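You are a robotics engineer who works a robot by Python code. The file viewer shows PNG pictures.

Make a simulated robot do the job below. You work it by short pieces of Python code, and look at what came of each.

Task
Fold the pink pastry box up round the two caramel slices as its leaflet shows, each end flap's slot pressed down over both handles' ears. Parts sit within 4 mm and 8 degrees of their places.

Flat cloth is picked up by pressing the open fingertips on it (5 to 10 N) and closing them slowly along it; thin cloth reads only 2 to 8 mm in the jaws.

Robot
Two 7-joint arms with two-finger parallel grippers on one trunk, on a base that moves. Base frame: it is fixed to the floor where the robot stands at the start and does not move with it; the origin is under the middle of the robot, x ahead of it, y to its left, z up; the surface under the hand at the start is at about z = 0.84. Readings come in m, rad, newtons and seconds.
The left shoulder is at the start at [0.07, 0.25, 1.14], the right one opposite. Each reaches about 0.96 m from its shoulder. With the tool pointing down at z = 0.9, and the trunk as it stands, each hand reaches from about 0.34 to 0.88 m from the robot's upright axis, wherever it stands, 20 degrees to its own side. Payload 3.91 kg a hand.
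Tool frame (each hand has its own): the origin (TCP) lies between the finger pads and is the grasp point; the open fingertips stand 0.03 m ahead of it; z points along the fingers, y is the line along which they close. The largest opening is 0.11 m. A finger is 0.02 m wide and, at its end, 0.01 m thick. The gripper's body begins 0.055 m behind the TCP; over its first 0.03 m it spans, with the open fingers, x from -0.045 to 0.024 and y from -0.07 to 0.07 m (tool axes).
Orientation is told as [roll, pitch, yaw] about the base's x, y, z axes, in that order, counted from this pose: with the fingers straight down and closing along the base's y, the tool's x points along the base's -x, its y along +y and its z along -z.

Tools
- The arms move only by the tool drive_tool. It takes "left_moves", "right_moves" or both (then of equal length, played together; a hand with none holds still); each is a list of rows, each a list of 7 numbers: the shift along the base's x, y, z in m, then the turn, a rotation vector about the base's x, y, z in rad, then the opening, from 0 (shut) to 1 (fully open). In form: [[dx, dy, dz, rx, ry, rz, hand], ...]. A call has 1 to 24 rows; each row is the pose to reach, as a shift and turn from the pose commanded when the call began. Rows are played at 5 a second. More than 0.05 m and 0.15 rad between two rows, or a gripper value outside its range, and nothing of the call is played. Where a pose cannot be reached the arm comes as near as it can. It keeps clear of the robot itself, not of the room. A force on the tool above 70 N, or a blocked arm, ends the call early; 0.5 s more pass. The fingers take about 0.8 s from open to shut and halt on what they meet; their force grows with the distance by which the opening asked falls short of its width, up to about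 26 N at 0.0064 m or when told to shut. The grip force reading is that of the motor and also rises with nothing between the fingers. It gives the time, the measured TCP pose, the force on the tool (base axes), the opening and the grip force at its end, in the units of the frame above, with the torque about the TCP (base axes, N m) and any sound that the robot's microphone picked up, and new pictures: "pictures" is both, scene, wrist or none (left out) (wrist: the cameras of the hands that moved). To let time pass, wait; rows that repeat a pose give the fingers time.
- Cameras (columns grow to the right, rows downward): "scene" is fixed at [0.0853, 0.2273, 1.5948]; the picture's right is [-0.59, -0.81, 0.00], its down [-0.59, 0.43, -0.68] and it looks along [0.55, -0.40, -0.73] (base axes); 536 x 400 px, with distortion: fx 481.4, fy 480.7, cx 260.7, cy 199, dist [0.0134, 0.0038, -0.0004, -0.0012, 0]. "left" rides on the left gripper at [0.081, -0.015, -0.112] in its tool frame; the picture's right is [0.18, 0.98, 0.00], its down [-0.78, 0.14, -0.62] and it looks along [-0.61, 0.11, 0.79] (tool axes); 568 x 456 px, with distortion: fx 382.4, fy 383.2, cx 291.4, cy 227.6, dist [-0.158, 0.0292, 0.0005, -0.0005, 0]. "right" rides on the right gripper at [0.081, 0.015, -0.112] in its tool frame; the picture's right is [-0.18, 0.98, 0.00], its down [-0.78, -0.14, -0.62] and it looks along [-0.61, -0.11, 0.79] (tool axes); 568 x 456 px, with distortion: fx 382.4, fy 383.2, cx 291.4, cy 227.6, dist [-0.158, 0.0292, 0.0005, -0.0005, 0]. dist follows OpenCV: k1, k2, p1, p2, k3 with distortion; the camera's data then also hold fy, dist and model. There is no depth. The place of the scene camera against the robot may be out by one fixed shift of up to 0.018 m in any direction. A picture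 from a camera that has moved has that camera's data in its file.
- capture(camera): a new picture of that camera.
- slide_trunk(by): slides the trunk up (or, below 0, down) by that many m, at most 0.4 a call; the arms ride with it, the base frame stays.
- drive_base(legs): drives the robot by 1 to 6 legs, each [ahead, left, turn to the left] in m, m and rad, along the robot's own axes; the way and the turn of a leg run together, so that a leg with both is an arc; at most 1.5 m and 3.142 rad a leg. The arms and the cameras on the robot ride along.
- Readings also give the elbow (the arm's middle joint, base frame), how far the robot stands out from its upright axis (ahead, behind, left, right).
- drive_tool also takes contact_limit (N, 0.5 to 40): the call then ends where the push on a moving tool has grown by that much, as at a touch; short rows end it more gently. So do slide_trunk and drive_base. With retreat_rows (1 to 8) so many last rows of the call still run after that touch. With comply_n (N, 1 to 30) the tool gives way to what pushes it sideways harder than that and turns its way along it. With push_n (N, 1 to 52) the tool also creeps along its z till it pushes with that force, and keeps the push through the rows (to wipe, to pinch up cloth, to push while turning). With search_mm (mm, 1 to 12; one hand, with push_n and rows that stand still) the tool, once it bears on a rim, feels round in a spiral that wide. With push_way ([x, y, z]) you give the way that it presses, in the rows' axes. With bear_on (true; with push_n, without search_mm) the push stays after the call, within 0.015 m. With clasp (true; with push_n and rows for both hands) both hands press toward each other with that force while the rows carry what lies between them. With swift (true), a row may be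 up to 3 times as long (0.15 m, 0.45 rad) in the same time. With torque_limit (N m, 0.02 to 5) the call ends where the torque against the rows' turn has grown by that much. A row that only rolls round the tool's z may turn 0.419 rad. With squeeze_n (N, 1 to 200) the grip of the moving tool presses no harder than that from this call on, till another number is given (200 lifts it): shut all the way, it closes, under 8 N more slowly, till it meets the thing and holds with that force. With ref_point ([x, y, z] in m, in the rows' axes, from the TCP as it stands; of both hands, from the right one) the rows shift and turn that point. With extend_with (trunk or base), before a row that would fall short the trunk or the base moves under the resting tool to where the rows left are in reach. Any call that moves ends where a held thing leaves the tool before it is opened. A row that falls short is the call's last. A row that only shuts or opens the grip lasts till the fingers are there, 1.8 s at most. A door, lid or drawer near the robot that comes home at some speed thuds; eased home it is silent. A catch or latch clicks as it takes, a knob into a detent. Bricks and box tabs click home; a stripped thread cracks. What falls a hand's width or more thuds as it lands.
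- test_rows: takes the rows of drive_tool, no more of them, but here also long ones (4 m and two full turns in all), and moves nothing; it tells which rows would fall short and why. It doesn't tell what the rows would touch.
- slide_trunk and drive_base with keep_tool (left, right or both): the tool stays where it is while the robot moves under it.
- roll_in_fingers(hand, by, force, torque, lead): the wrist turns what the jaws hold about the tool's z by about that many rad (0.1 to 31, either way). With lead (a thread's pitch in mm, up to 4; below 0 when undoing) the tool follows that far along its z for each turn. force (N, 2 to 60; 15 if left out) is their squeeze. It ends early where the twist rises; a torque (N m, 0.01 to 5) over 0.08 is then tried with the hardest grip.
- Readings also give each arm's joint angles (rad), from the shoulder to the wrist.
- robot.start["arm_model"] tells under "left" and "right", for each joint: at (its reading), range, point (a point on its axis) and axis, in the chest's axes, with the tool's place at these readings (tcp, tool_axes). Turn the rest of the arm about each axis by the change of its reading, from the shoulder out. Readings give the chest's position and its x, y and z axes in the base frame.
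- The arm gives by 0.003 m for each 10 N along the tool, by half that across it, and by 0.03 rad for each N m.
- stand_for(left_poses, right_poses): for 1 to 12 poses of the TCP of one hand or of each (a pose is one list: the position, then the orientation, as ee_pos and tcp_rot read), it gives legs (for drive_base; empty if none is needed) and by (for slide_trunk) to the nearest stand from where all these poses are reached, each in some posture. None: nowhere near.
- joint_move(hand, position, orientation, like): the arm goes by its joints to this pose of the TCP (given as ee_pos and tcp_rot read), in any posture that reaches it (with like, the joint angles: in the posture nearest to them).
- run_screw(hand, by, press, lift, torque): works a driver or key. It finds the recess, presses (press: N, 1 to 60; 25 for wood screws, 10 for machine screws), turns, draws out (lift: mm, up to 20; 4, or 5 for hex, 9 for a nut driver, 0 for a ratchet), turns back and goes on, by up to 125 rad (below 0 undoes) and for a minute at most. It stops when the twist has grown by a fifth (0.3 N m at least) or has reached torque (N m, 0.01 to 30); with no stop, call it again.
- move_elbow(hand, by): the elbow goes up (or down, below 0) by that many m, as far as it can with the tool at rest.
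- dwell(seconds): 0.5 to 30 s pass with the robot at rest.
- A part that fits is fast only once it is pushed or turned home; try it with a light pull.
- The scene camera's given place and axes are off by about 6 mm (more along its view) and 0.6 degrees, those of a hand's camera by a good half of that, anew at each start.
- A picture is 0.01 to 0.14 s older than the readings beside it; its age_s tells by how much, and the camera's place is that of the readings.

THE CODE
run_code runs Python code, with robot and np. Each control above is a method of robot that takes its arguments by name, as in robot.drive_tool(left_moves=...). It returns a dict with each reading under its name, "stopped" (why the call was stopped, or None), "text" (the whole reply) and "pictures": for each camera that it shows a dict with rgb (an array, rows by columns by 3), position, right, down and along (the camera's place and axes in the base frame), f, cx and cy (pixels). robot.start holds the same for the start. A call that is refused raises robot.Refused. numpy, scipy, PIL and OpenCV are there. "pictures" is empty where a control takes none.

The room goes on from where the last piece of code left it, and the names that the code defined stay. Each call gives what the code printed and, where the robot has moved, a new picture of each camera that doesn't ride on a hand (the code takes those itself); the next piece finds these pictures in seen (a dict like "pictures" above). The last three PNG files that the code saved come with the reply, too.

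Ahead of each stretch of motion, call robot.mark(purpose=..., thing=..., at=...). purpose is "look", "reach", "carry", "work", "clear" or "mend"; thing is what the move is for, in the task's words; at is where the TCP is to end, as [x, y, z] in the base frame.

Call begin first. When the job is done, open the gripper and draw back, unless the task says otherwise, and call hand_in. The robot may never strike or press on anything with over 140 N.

Request:
begin()

```text
The code runs in /workdir/runs/start0.
time: 0.0
left_ee_pos: [0.5215, 0.203, 1.1305]
left_tcp_rot: [-0.001, 0.001, -0.002]
left_contact_force: [0.5, -0.7, -0.9]
left_wrist_torque: [0.01, 0.0, -0.03]
left_grip_width: 0.11
left_finger_force: 0.0
left_joint angles: [1.611, 0.738, -1.119, 1.887, 1.759, -2.011, 1.196]
left_elbow: [0.3743, 0.5078, 1.1621]
right_ee_pos: [0.5592, -0.2567, 1.1523]
right_tcp_rot: [-0.001, 0.002, -0.001]
right_contact_force: [-0.1, 0.0, 0.2]
right_wrist_torque: [-0.02, -0.03, -0.03]
right_grip_width: 0.1099
right_finger_force: 0.1
right_joint angles: [1.695, 0.803, -1.192, 1.747, -1.391, 2.011, -2.142]
right_elbow: [0.3586, -0.5229, 1.1805]
trunk travel left (down, up): [-0.575, 0.365]
robot x, y, heading: [0.0009, -0.0026, 0.005]
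stands out: [0.615, 0.29, 0.588, 0.608]
chest position: [0.0046, -0.0001, 1.1408]
chest axes: [[1.0, 0.0, -0.004], [0.0, 1.0, 0.0001], [0.004, -0.0001, 1.0]]
at 0 s; pictures: scene
```

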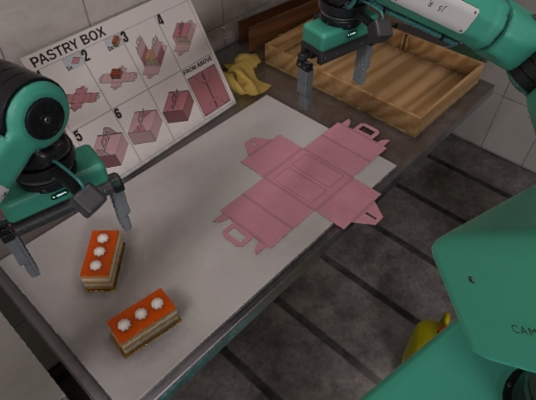

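```python
from PIL import Image
import cv2, json
print(robot.start.keys())
P={}
for c in ['scene','left','right']:
    r=robot.capture(camera=c)
    print(c, r.keys() if isinstance(r,dict) else r)
    p=r['pictures'][c] if 'pictures' in r else r
    P[c]=p
    print({k:v for k,v in p.items() if k!='rgb'})
    Image.fromarray(p['rgb']).resize((p['rgb'].shape[1]*2,p['rgb'].shape[0]*2),Image.LANCZOS).save(f'{c}0.png')
```

```text
dict_keys(['stopped', 'text', 'time', 'left_ee_pos', 'left_tcp_rot', 'left_contact_force', 'left_wrist_torque', 'left_grip_width', 'left_finger_force', 'left_joint angles', 'left_elbow', 'right_ee_pos', 'right_tcp_rot', 'right_contact_force', 'right_wrist_torque', 'right_grip_width', 'right_finger_force', 'right_joint angles', 'right_elbow', 'trunk travel left (down, up)', 'robot x, y, heading', 'stands out', 'chest position', 'chest axes', 'pictures', 'arm_model'])
scene dict_keys(['stopped', 'text', 'taken', 'pictures'])
{'position': array([0.0853, 0.2273, 1.5948]), 'right': array([-0.5864, -0.81  ,  0.    ]), 'down': array([-0.5903,  0.4273, -0.6848]), 'along': array([ 0.5547, -0.4015, -0.7288]), 'f': 481.4, 'cx': 260.7, 'cy': 199.0, 'fy': 480.7, 'dist': array([ 0.0134,  0.0038, -0.0004, -0.0012,  0.    ]), 'model': 'radial', 'age_s': 0.1}
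left dict_keys(['stopped', 'text', 'taken', 'pictures'])
{'position': array([0.4417, 0.1885, 1.2442]), 'right': array([-1.771e-01,  9.842e-01, -1.000e-04]), 'down': array([0.7758, 0.1397, 0.6153]), 'along': array([ 0.6056,  0.1089, -0.7883]), 'f': 382.4, 'cx': 291.4, 'cy': 227.6, 'fy': 383.2, 'dist': array([-0.158 ,  0.0292,  0.0005, -0.0005,  0.    ]), 'model': 'radial', 'age_s': 0.045}
right dict_keys(['stopped', 'text', 'taken', 'pictures'])
{'position': array([ 0.4779, -0.2418,  1.2639]), 'right': array([ 1.792e-01,  9.838e-01, -4.000e-04]), 'down': array([ 0.7757, -0.141 ,  0.6151]), 'along': array([ 0.6051, -0.1105, -0.7884]), 'f': 382.4, 'cx': 291.4, 'cy': 227.6, 'fy': 383.2, 'dist': array([-0.158 ,  0.0292,  0.0005, -0.0005,  0.    ]), 'model': 'radial', 'age_s': 0.038}
at 0 s; pictures: scene0.png, left0.png, right0.png
```

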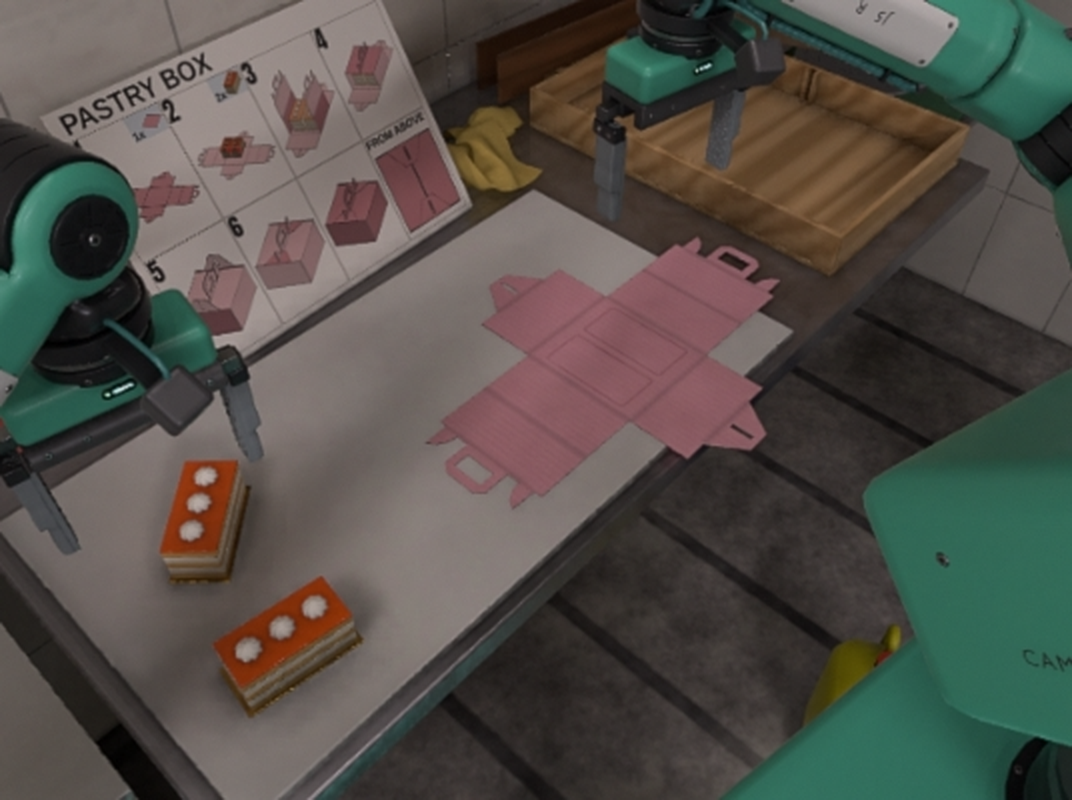

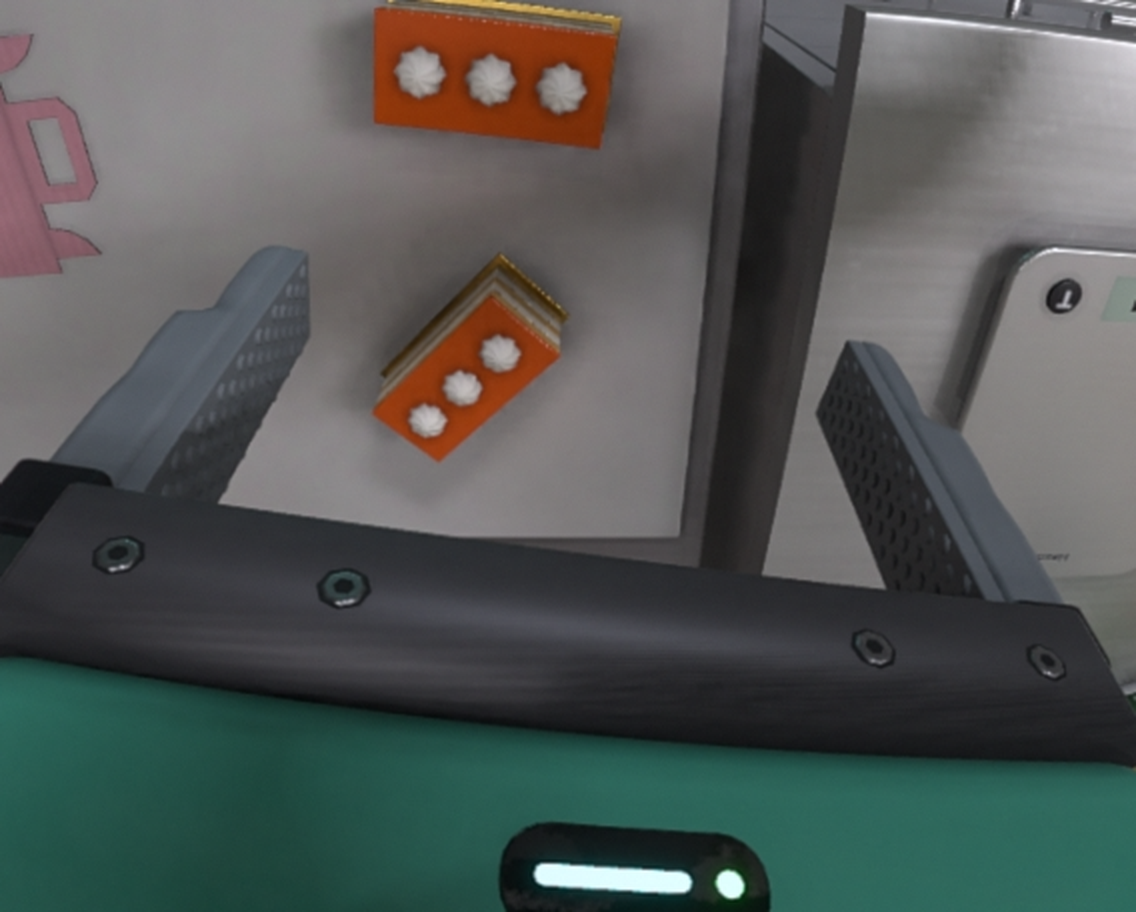

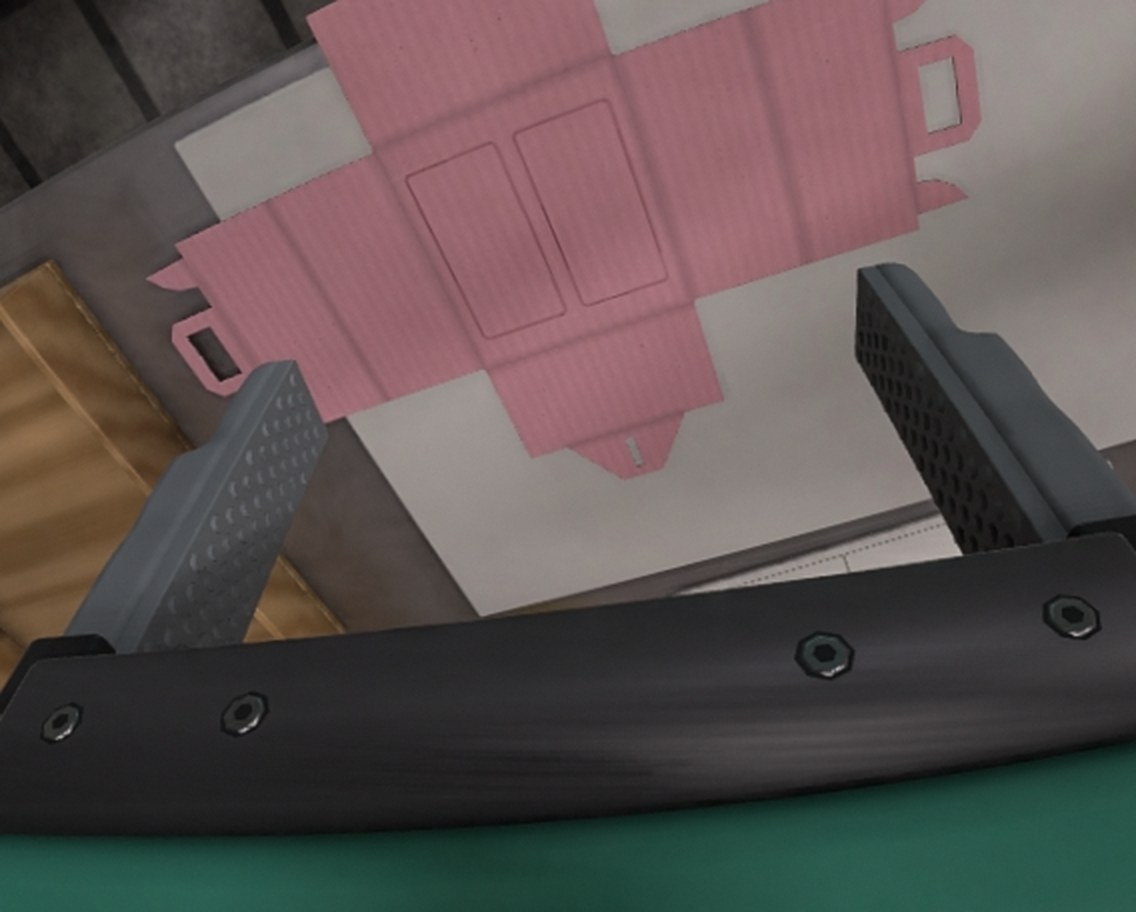

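```python
def K(p): return np.array([[p['f'],0,p['cx']],[0,p['fy'],p['cy']],[0,0,1]])
def RC(p): return np.array([p['right'],p['down'],p['along']])
def proj(p,X):
    X=np.atleast_2d(np.array(X,float))
    Xc=(X-p['position'])@RC(p).T
    uv,_=cv2.projectPoints(Xc,np.zeros(3),np.zeros(3),K(p),np.array(p['dist']))
    return uv.reshape(-1,2)
def ray(p,uv):
    uv=np.array(uv,float).reshape(-1,1,2)
    n=cv2.undistortPointsIter(uv,K(p),np.array(p['dist']),None,None,(3,50,1e-9)).reshape(-1,2)
    d=np.c_[n,np.ones(len(n))]@RC(p)
    return d/np.linalg.norm(d,axis=1)[:,None]
def onz(p,uv,z):
    d=ray(p,uv); t=(z-p['position'][2])/d[:,2]
    return p['position']+d*t[:,None]
def tri(ps,uvs):
    A=np.zeros((3,3));b=np.zeros(3)
    for p,uv in zip(ps,uvs):
        d=ray(p,uv)[0];M=np.eye(3)-np.outer(d,d);A+=M;b+=M@p['position']
    X=np.linalg.solve(A,b)
    return X,[np.round(proj(p,X)[0]-np.array(uv),1) for p,uv in zip(ps,uvs)]
def crop(p,box,s,name):
    im=Image.fromarray(p['rgb']).crop(box); im=im.resize((im.width*s,im.height*s),Image.BICUBIC); im.save(name)
# average several captures of scene
ims=[robot.capture(camera='scene')['pictures']['scene']['rgb'].astype(float) for i in range(8)]
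S=dict(P['scene']); S['rgb']=np.clip(np.mean(ims,0),0,255).astype(np.uint8)
crop(S,(10,0,250,190),6,'leaf.png')
# homography rectify
src=np.float32([[20,58],[190,-2],[236,103],[100,192]])
crop(S,(200,100,410,270),6,'blank.png')
```

```text
at 0 s; pictures: leaf.png, blank.png
```

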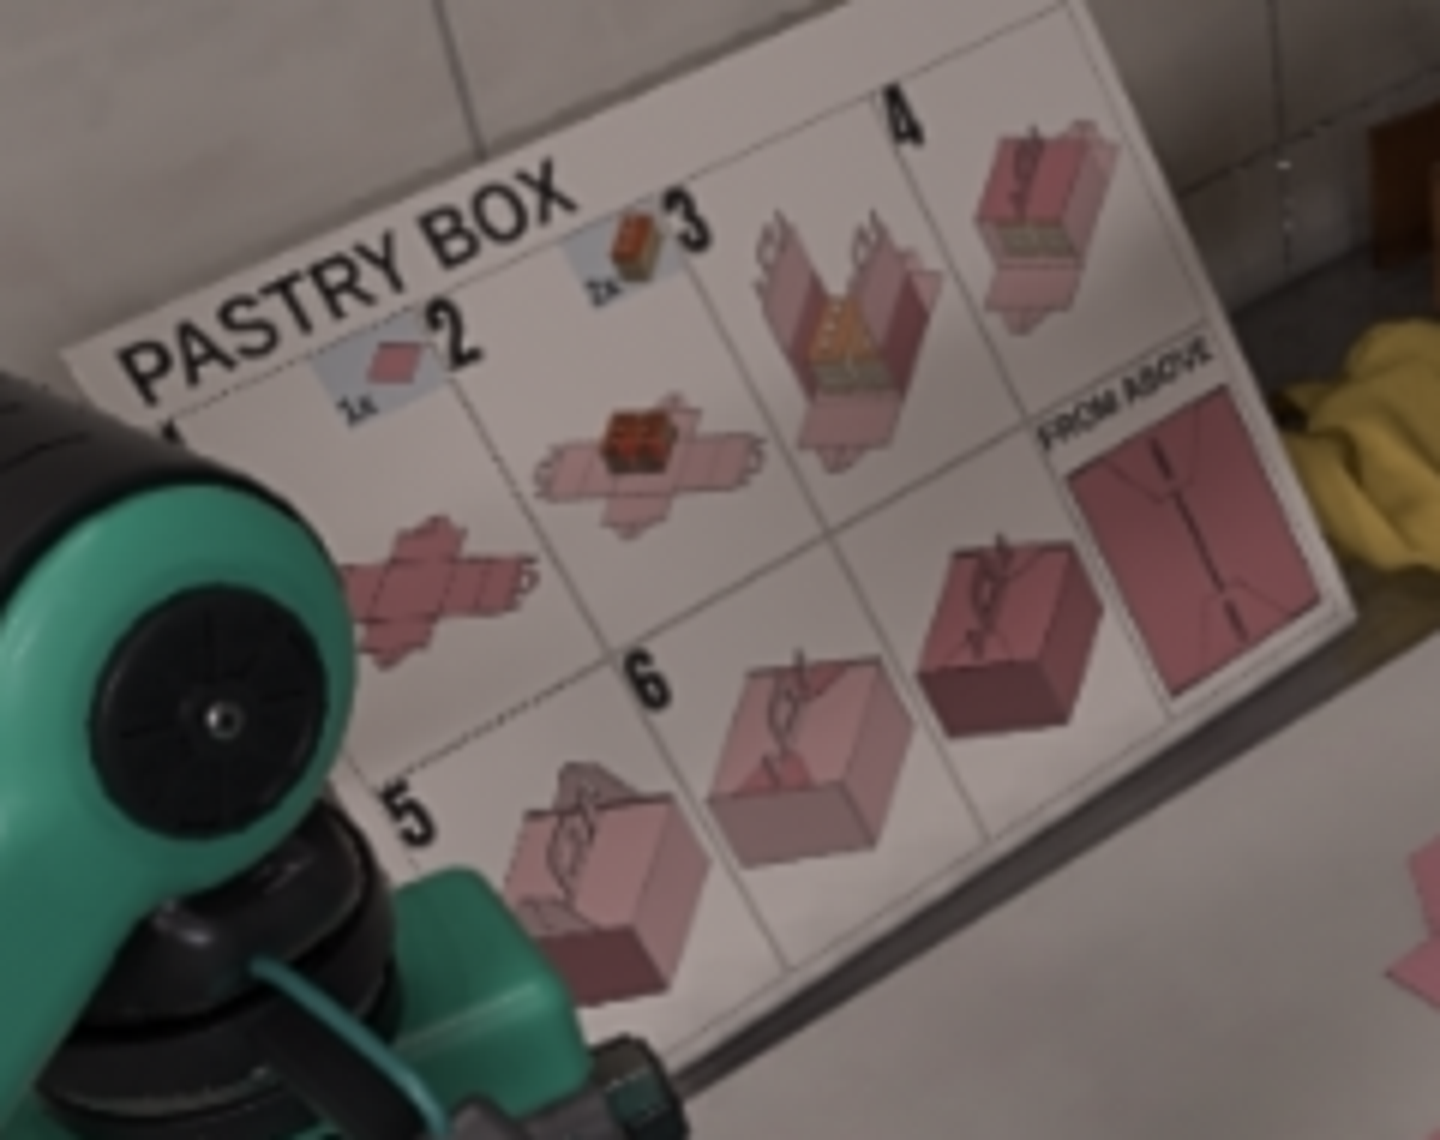

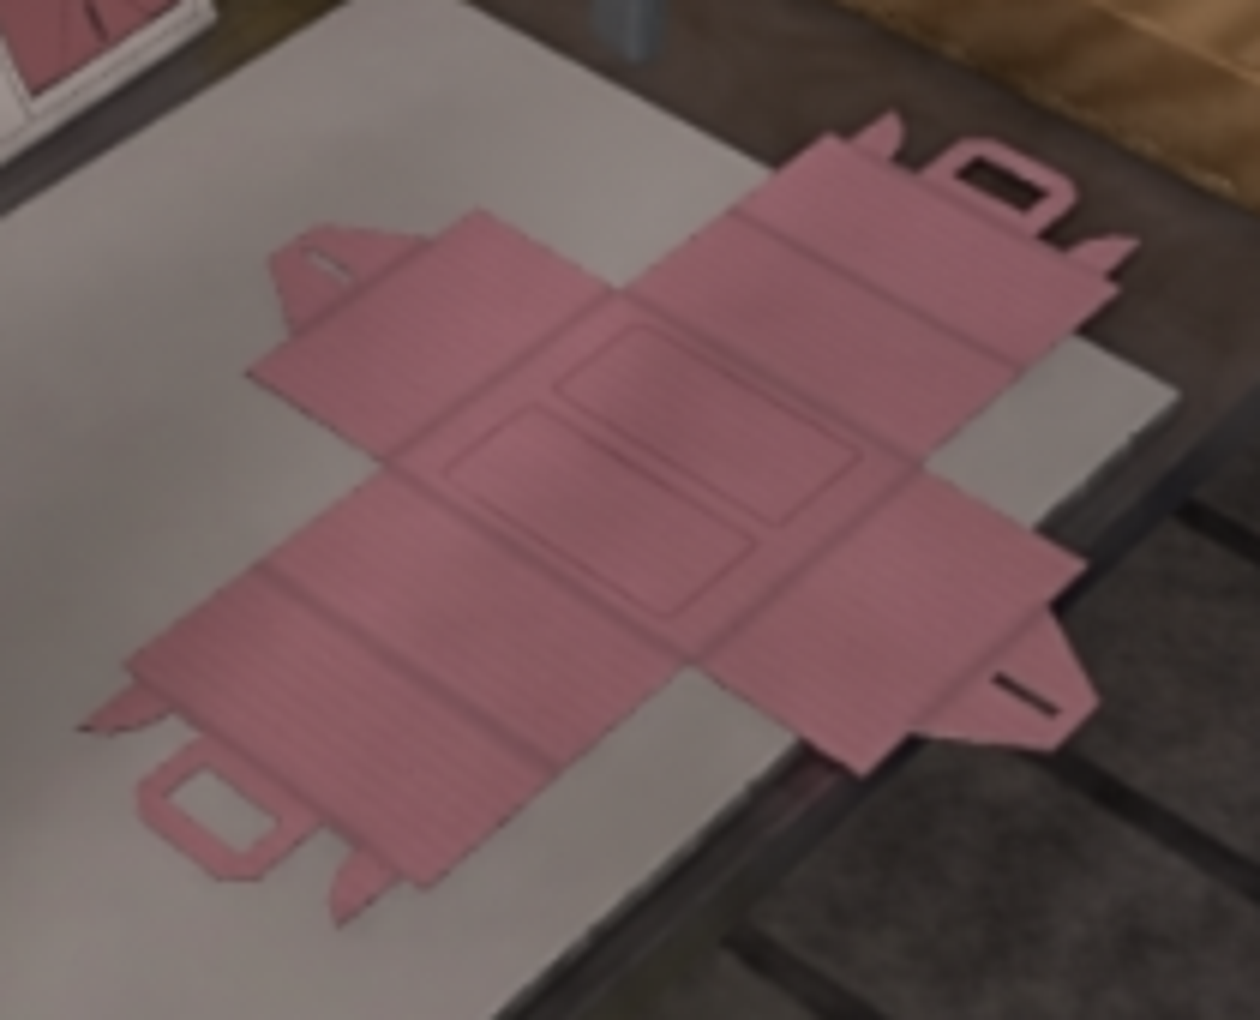

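```python
def avg(c,n=6):
    ps=[robot.capture(camera=c)['pictures'][c] for i in range(n)]
    p=dict(ps[-1]); p['rgb']=np.clip(np.mean([q['rgb'].astype(float) for q in ps],0),0,255).astype(np.uint8); return p
R0=avg('right'); L0=avg('left')
def top(p,z,x0,x1,y0,y1,res=0.0005,name=None,grid=0.02):
    xs=np.arange(x1,x0,-res); ys=np.arange(y1,y0,-res)
    XX,YY=np.meshgrid(xs,ys,indexing='ij')
    X=np.c_[XX.ravel(),YY.ravel(),np.full(XX.size,z)]
    Xc=(X-p['position'])@RC(p).T
    a=Xc[:,0]/Xc[:,2];b=Xc[:,1]/Xc[:,2];r2=a*a+b*b;k1,k2,p1,p2,k3=p['dist']
    f=1+k1*r2+k2*r2*r2
    u=(a*f+2*p1*a*b+p2*(r2+2*a*a))*p['f']+p['cx']; v=(b*f+p1*(r2+2*b*b)+2*p2*a*b)*p['fy']+p['cy']
    bad=(Xc[:,2]<=0)|(r2>2); u[bad]=-10
    im=cv2.remap(p['rgb'],u.reshape(XX.shape).astype(np.float32),v.reshape(XX.shape).astype(np.float32),cv2.INTER_CUBIC)
    im=np.ascontiguousarray(im)
    if grid:
        for x in np.arange(np.ceil(x0/grid)*grid,x1,grid):
            r=int(round((x1-x)/res)); cv2.line(im,(0,r),(8,r),(255,255,0),1); cv2.putText(im,f'{x:.2f}',(10,r+4),0,0.35,(255,255,0),1)
        for y in np.arange(np.ceil(y0/grid)*grid,y1,grid):
            c=int(round((y1-y)/res)); cv2.line(im,(c,0),(c,8),(255,255,0),1); cv2.putText(im,f'{y:.2f}',(c-14,20),0,0.3,(255,255,0),1)
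    if name: Image.fromarray(im).save(name)
    return im
pairs={'bc_far_left':((200+385/6,100+465/6),(696/2,302/2)),
'bc_far_right':((200+617/6,100+290/6),(485/2,371/2)),
'bc_near_left':((200+690/6,100+665/6),(612/2,55/2)),
'bc_near_right':((200+922/6,100+465/6),(373/2,153/2)),
'farwall_l':((200+246/6,100+373/6),(724/2,400/2)),
'farwall_r':((200+478/6,100+208/6),(531/2,457/2)),
'lid_l_far':((200+122/6,100+665/6),(918/2,228/2)),
'lid_r_near':((200+1120/6,100+290/6),(176/2,244/2))}
for k,(a,b) in pairs.items():
    a=np.array(a)-.5;b=np.array(b)-.5
    print(k,tri([S,R0],[a,b]))
top(S,0.84,0.3,0.75,-0.45,0.15,name='tS.png');top(R0,0.84,0.3,0.75,-0.45,0.15,name='tR.png')
top(L0,0.84,0.3,0.85,-0.05,0.45,name='tL.png');
```

```text
bc_far_left (array([ 0.68218434, -0.21386452,  0.87280033]), [array([0.4, 0.4]), array([0.6, 1. ])])
bc_far_right (array([ 0.70666249, -0.34250348,  0.87244747]), [array([0.9, 0.6]), array([1.3, 1.7])])
bc_near_left (array([ 0.54345878, -0.23926295,  0.87470335]), [array([0.6, 0.3]), array([1. , 1.1])])
bc_near_right (array([ 0.56515165, -0.3642696 ,  0.88016063]), [array([0.5, 0.1]), array([0.9, 0.6])])
farwall_l (array([ 0.75448818, -0.20279514,  0.86941021]), [array([0.4, 0.5]), array([0.5, 1.1])])
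farwall_r (array([ 0.77811417, -0.33056003,  0.87007655]), [array([0.8, 0.9]), array([1., 2.])])
lid_l_far (array([ 0.6578966 , -0.08669249,  0.87032806]), [array([0.5, 0.5]), array([0.6, 1.2])])
lid_r_near (array([ 0.58539475, -0.48332293,  0.88795717]), [array([ 0.7, -0.1]), array([1.4, 0.4])])
at 0 s; pictures: tS.png, tR.png, tL.png
```

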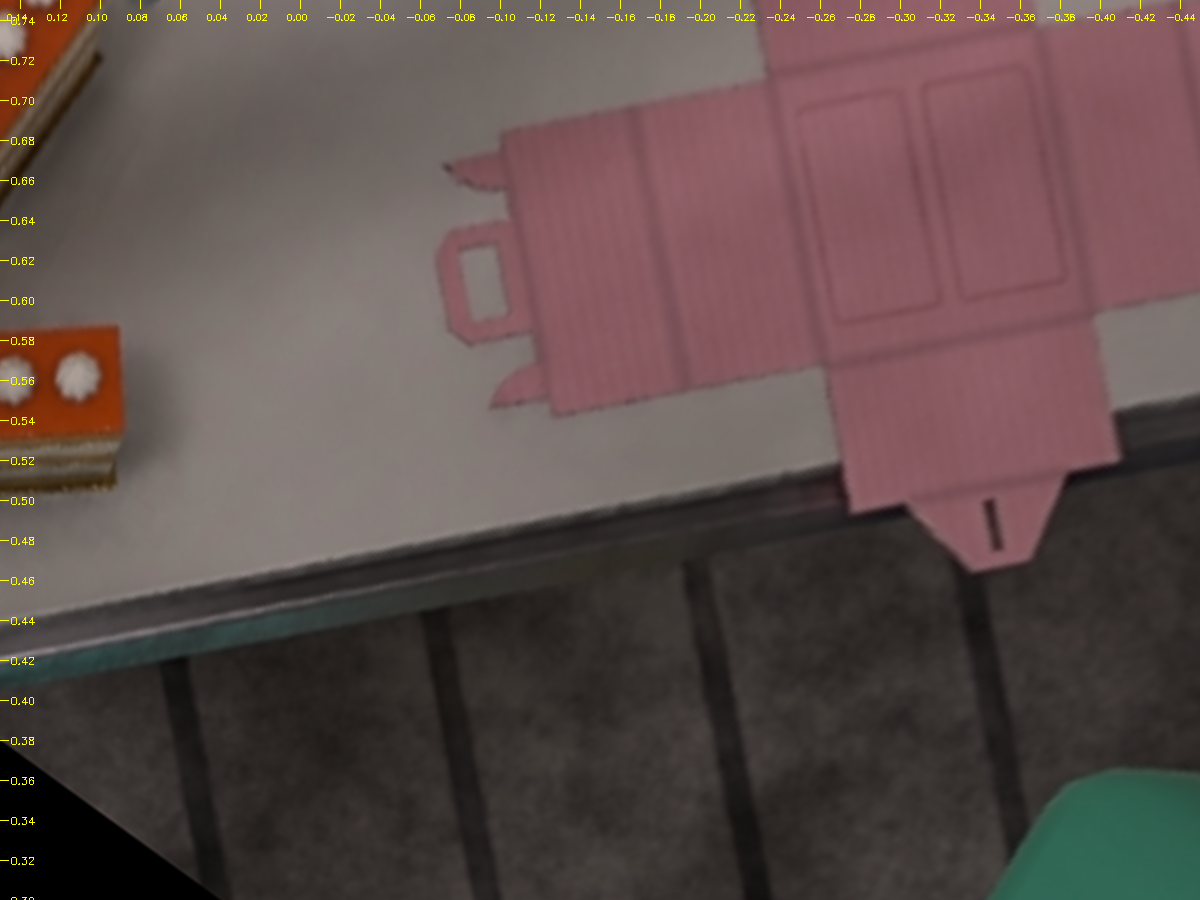

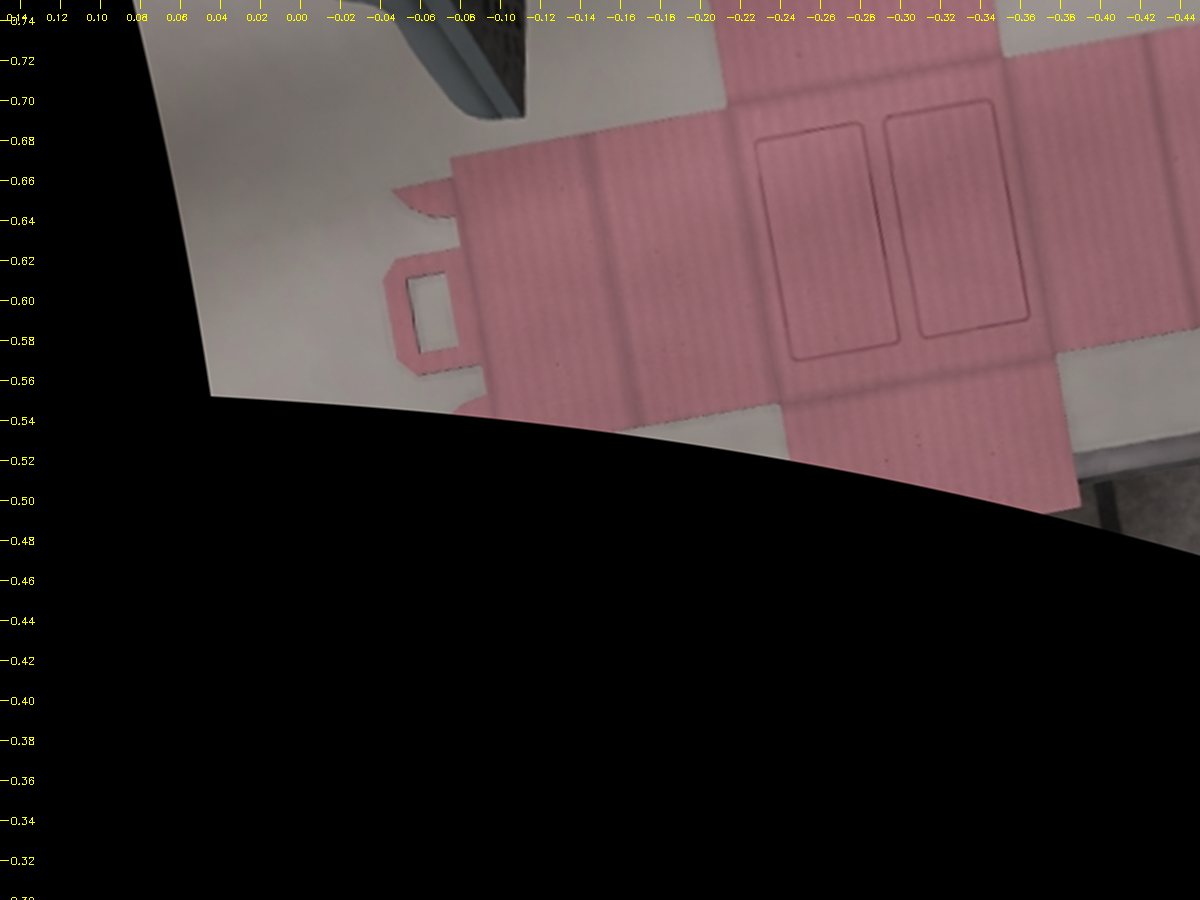

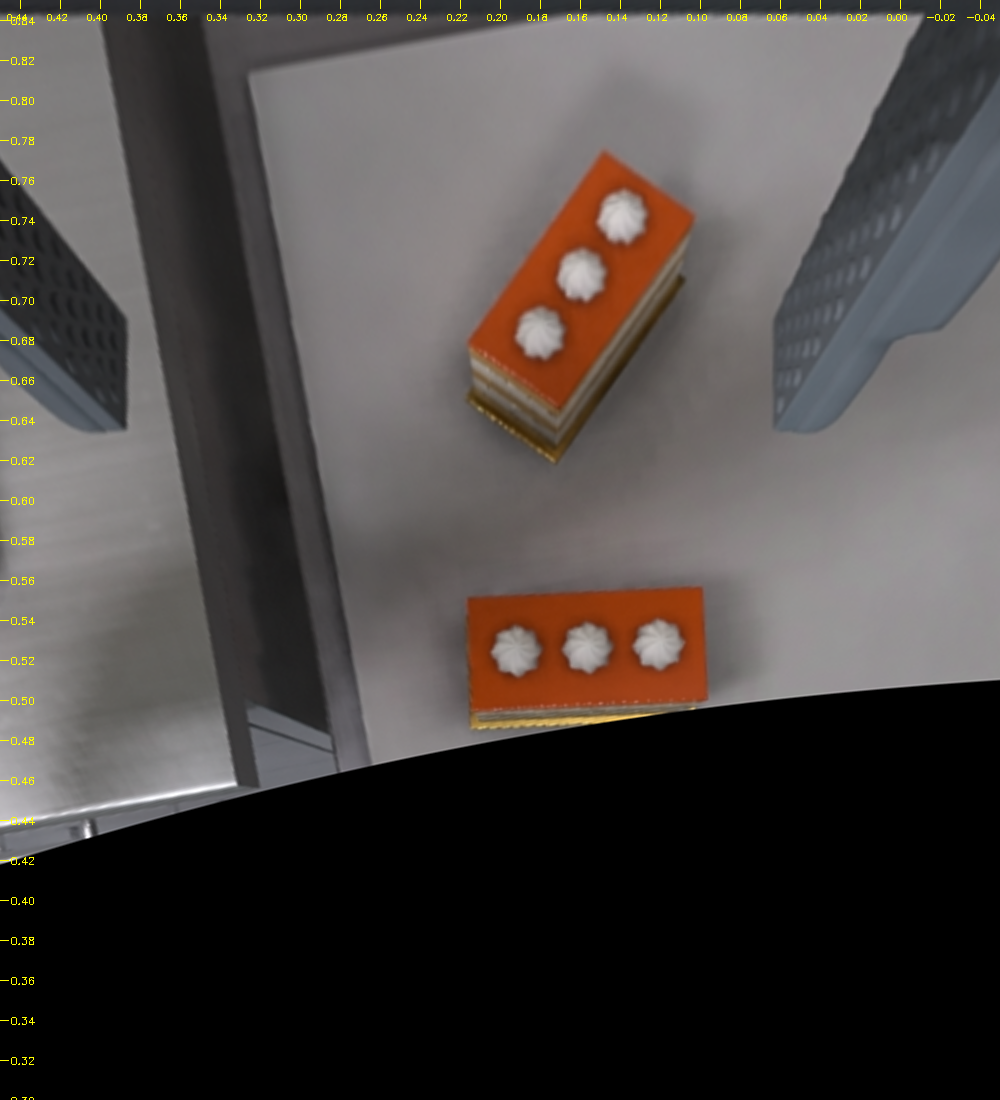

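```python
crop(L0,(0,0,80,160),7,'a.png'); crop(R0,(420,0,510,130),8,'b.png')
crop(R0,(60,100,200,230),7,'c.png')
```

```text
at 0 s; pictures: a.png, b.png, c.png
```

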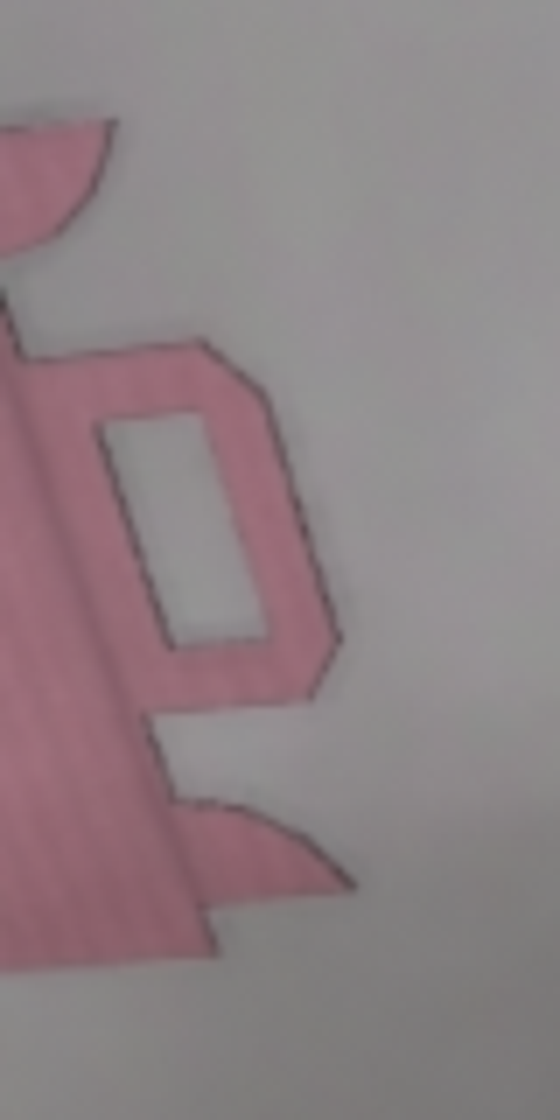

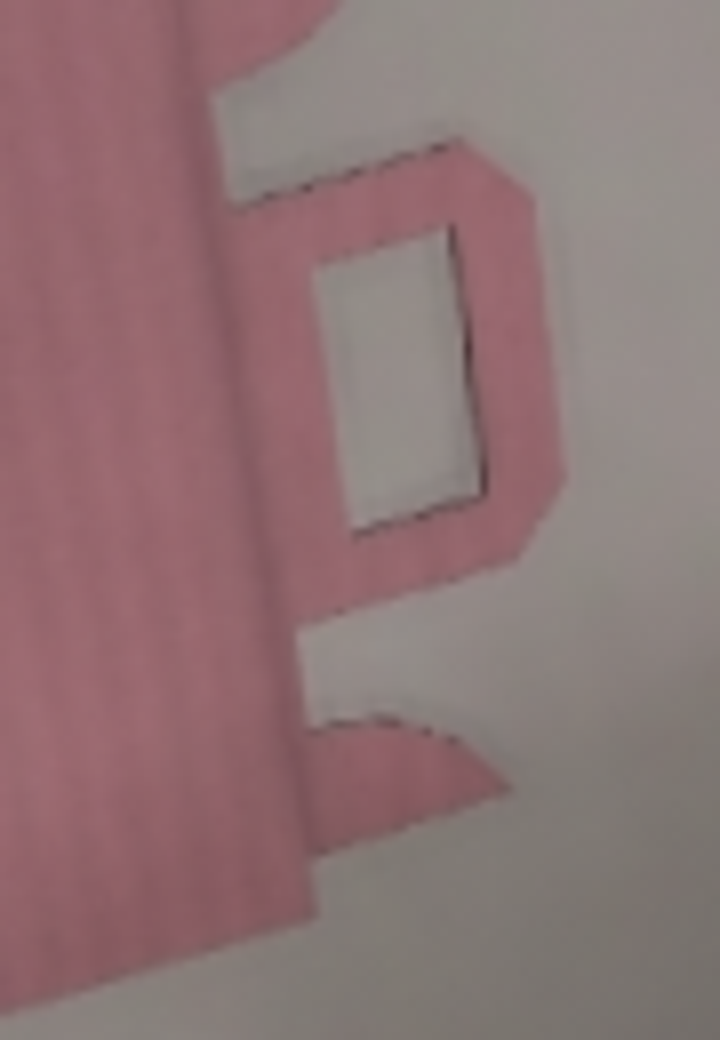

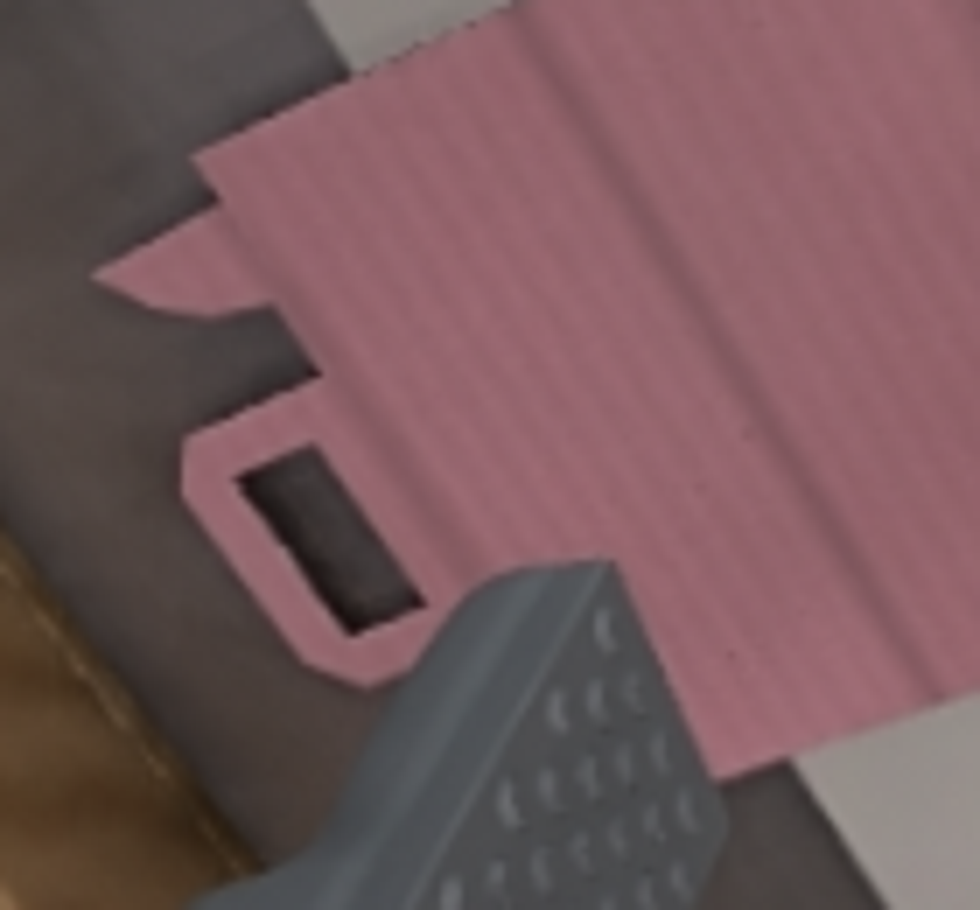

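```python
def a_(x,y): return np.array([x/7,y/7])-.5
def b_(x,y): return np.array([420+x/8,y/8])-.5
for k,(a,b) in {'eartip':(a_(358,888),b_(514,790)),'lidcorner':(a_(219,957),b_(318,916)),'h1':(a_(203,339),b_(460,137)),'h2':(a_(312,699),b_(520,558)),'h3':(a_(343,636),b_(568,478)),'h4':(a_(266,392),b_(534,200)),'hb':(a_(145,714),b_(296,630))}.items():
    print(k,tri([L0,R0],[a,b]))
print(robot.start['arm_model'])
```

```text
eartip (array([ 0.64606464, -0.05372672,  0.85684578]), [array([0. , 1.5]), array([-0.3, -1.5])])
lidcorner (array([ 0.6615121 , -0.08173491,  0.85713199]), [array([0. , 1.3]), array([-0.2, -1.3])])
h1 (array([ 0.55783862, -0.06600874,  0.85608413]), [array([0.1, 0.9]), array([-0.1, -0.9])])
h2 (array([ 0.61299628, -0.0556611 ,  0.85781268]), [array([0. , 1.2]), array([-0.2, -1.2])])
h3 (array([ 0.60270893, -0.04920939,  0.85690652]), [array([0.1, 1.5]), array([-0.2, -1.5])])
h4 (array([ 0.56560125, -0.05624717,  0.85701883]), [array([0.1, 1.7]), array([-0.2, -1.7])])
hb (array([ 0.61932719, -0.08667771,  0.85685048]), [array([0.1, 1.4]), array([-0.2, -1.4])])
{'left': {'at': [1.61042, 0.73862, -1.11858, 1.88688, 1.75947, -2.01097, 1.19607], 'range': [[-1.15192, 2.96706], [-0.40143, 2.56563], [-2.56563, 2.56563], [0.03491, 2.51327], [-2.86234, 2.86234], [-2.00713, 2.00713], [-3.00197, 3.00197]], 'point': [[0.0654, 0.1746, 0.0006], [0.0654, 0.2502, 0.0006], [0.1541, 0.331, 0.0044], [0.3726, 0.5062, 0.0227], [0.4291, 0.4152, 0.0771], [0.5114, 0.2036, 0.1853], [0.5118, 0.2034, 0.1303]], 'axis': [[0.0, -1.0, 0.0001], [-0.0436, 0.0001, 0.999], [-0.7387, -0.6733, -0.0321], [0.3331, -0.3232, -0.8858], [-0.3273, 0.8414, -0.43], [-0.931, -0.3649, -0.0052], [-0.0064, 0.0022, 1.0]], 'slides': [False, False, False, False, False, False, False], 'tcp': [0.5126,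 0.2031, -0.0047], 'tool_axes': [[-1.0, 0.0012, -0.0065], [0.0012, 1.0, -0.0022], [0.0064, -0.0022, -1.0]]}, 'right': {'at': [1.69506, 0.8032, -1.19206, 1.74707, -1.39173, 2.01114, -2.14134], 'range': [[-1.15192, 2.96706], [-0.40143, 2.56563], [-2.56563, 2.56563], [0.03491, 2.51327], [-2.86234, 2.86234], [-2.00713, 2.00713], [-3.00197, 3.00197]], 'point': [[0.0654, -0.1742, 0.0006], [0.0654, -0.2498, 0.0006], [0.1481, -0.3362, 0.0113], [0.3532, -0.5248, 0.0452], [0.4264, -0.4465, 0.0994], [0.5486, -0.2549, 0.2075], [0.549, -0.2549, 0.1525]], 'axis': [[0.0, -1.0, 0.0001], [0.1279, -0.0001, -0.9918], [0.6887, -0.7196, 0.0889], [-0.3827, -0.2567, 0.8875], [0.4855, 0.7615, 0.4295], [-0.8417, 0.54, -0.006], [0.007, -0.0002, -1.0]], 'slides': [False, False, False, False, False, False, False], 'tcp': [0.5499, -0.255, 0.0175], 'tool_axes': [[-1.0, -0.0001, -0.007], [-0.0001, 1.0, -0.0002], [0.007, -0.0002, -1.0]]}}
at 0 s; pictures: none, as the robot has not moved
```

```python
top(R0,0.856,0.42,0.90,-0.58,0.02,name='tR.png');top(S,0.856,0.36,0.96,-0.66,0.34,res=0.0008,name='tS.png',grid=0.04)
top(L0,0.856,0.45,0.85,-0.15,0.35,name='tL.png');
```

```text
at 0 s; pictures: tR.png, tS.png, tL.png
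```

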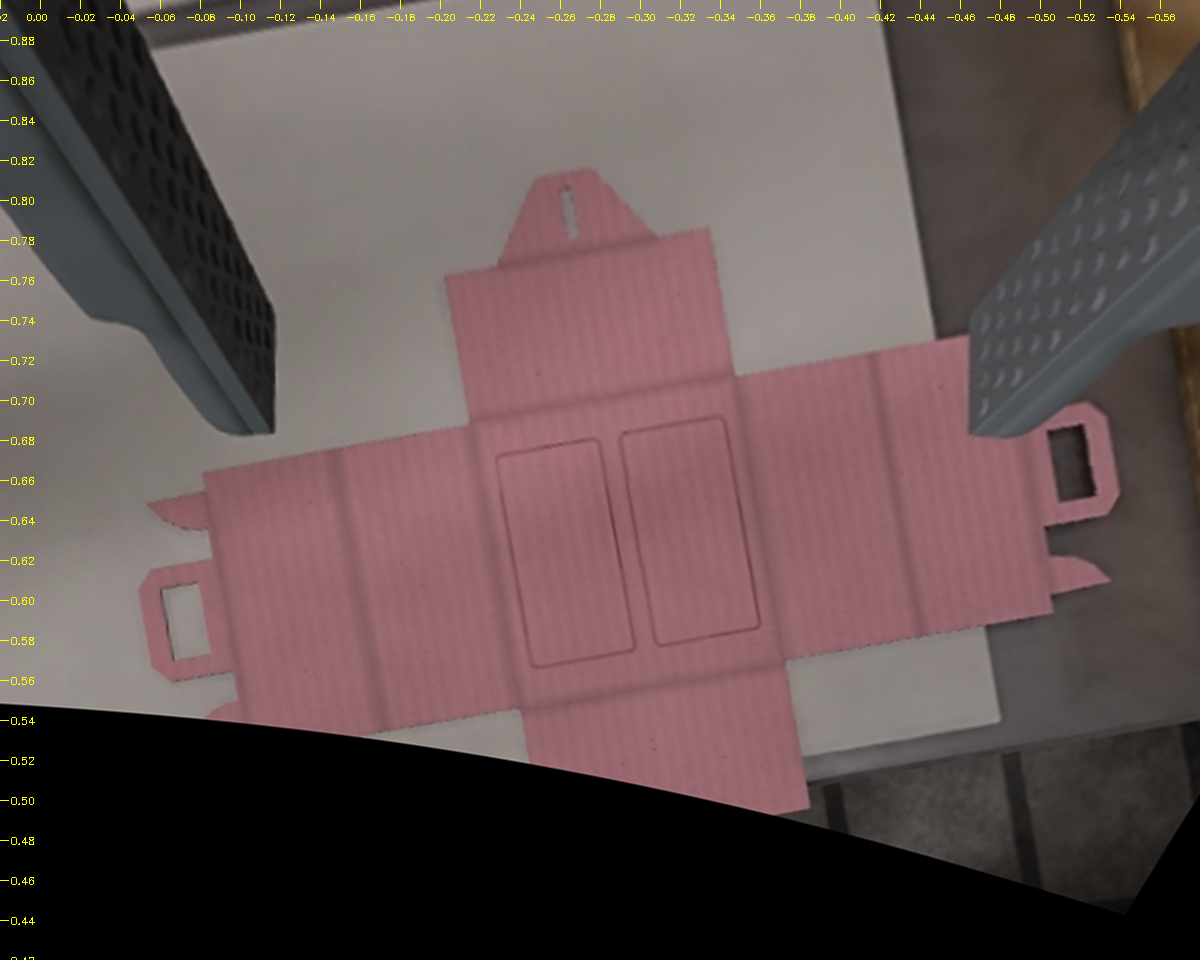

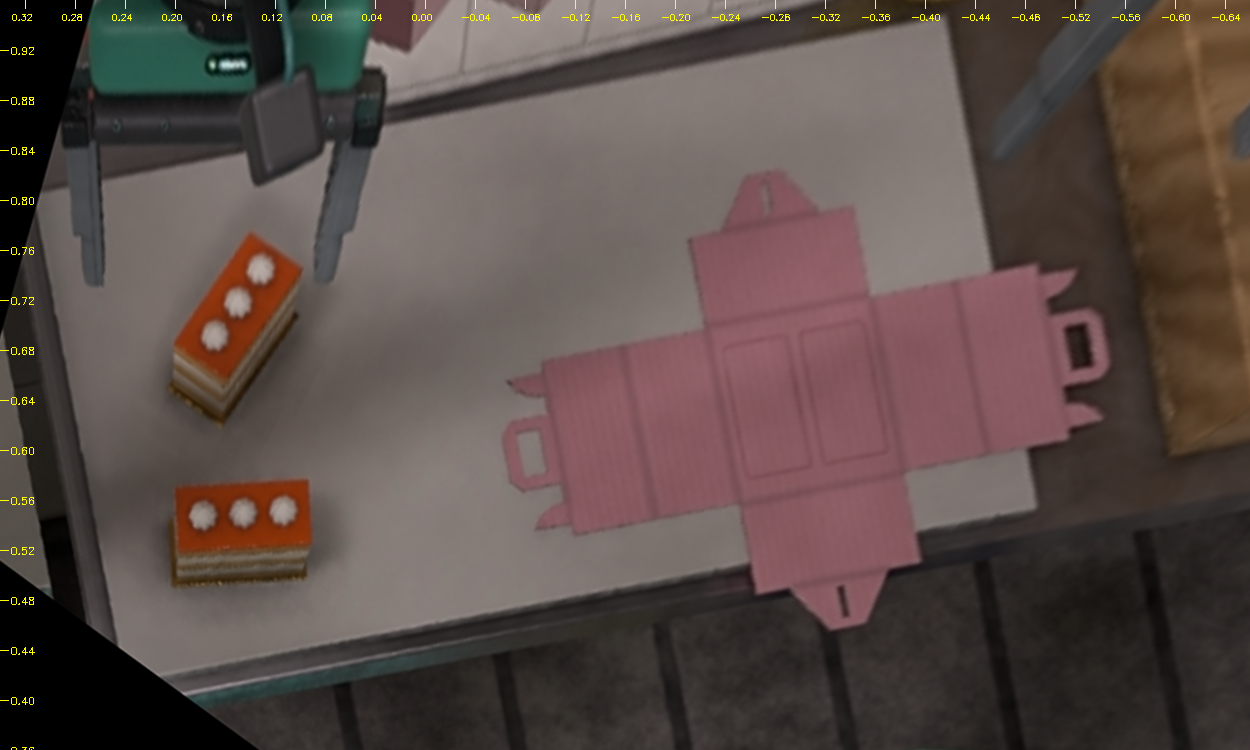

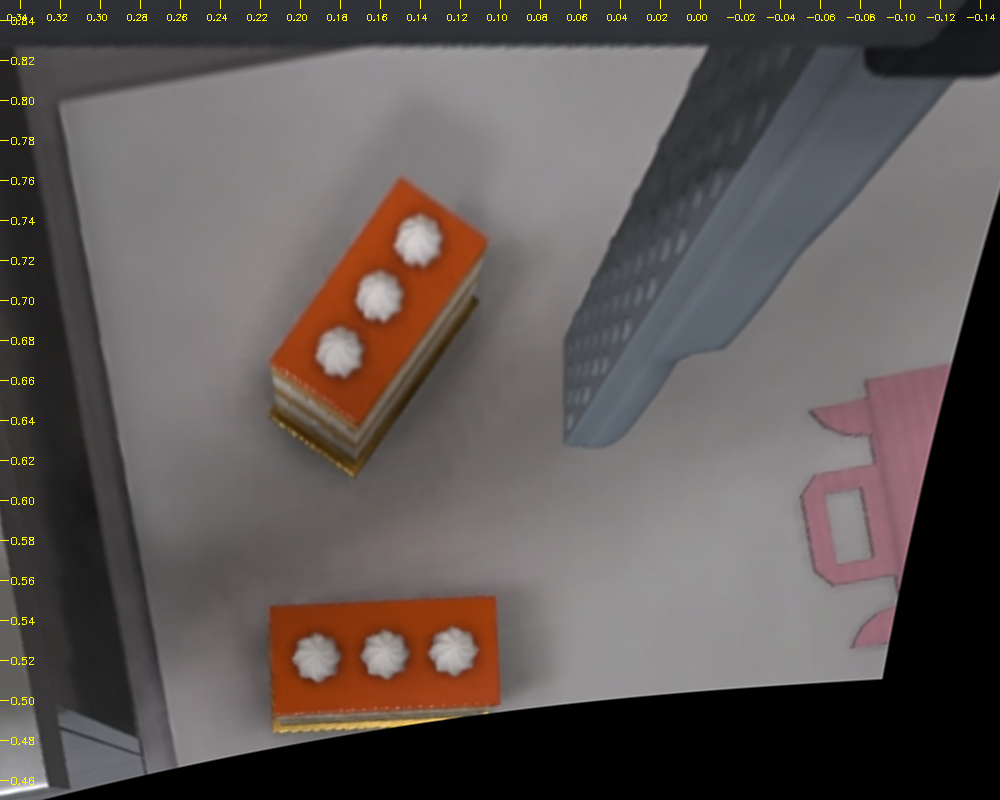

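```python
def cropg(p,box,s,name,g=0.6):
    a=p['rgb'][box[1]:box[3],box[0]:box[2]].astype(float)/255
    a=(a/a.max())**g
    im=Image.fromarray((a*255).astype(np.uint8)); im=im.resize((im.width*s,im.height*s),Image.BICUBIC); im.save(name)
cropg(S,(340,240,536,400),6,'a.png'); cropg(S,(300,100,440,250),8,'b.png'); cropg(S,(60,210,240,400),6,'c.png')
for z in (0,0.1,0.2,0.3): print(z,onz(S,[[404,360],[447,316],[420,325]],z).round(3).tolist())
```

```text
0 [[0.39, -0.604, 0.0], [0.414, -0.861, 0.0], [0.448, -0.752, 0.0]]
0.1 [[0.371, -0.552, 0.1], [0.393, -0.792, 0.1], [0.425, -0.69, 0.1]]
0.2 [[0.352, -0.5, 0.2], [0.373, -0.724, 0.2], [0.402, -0.629, 0.2]]
0.3 [[0.333, -0.448, 0.3], [0.352, -0.656, 0.3], [0.379, -0.568, 0.3]]
at 0 s; pictures: a.png, b.png, c.png
```

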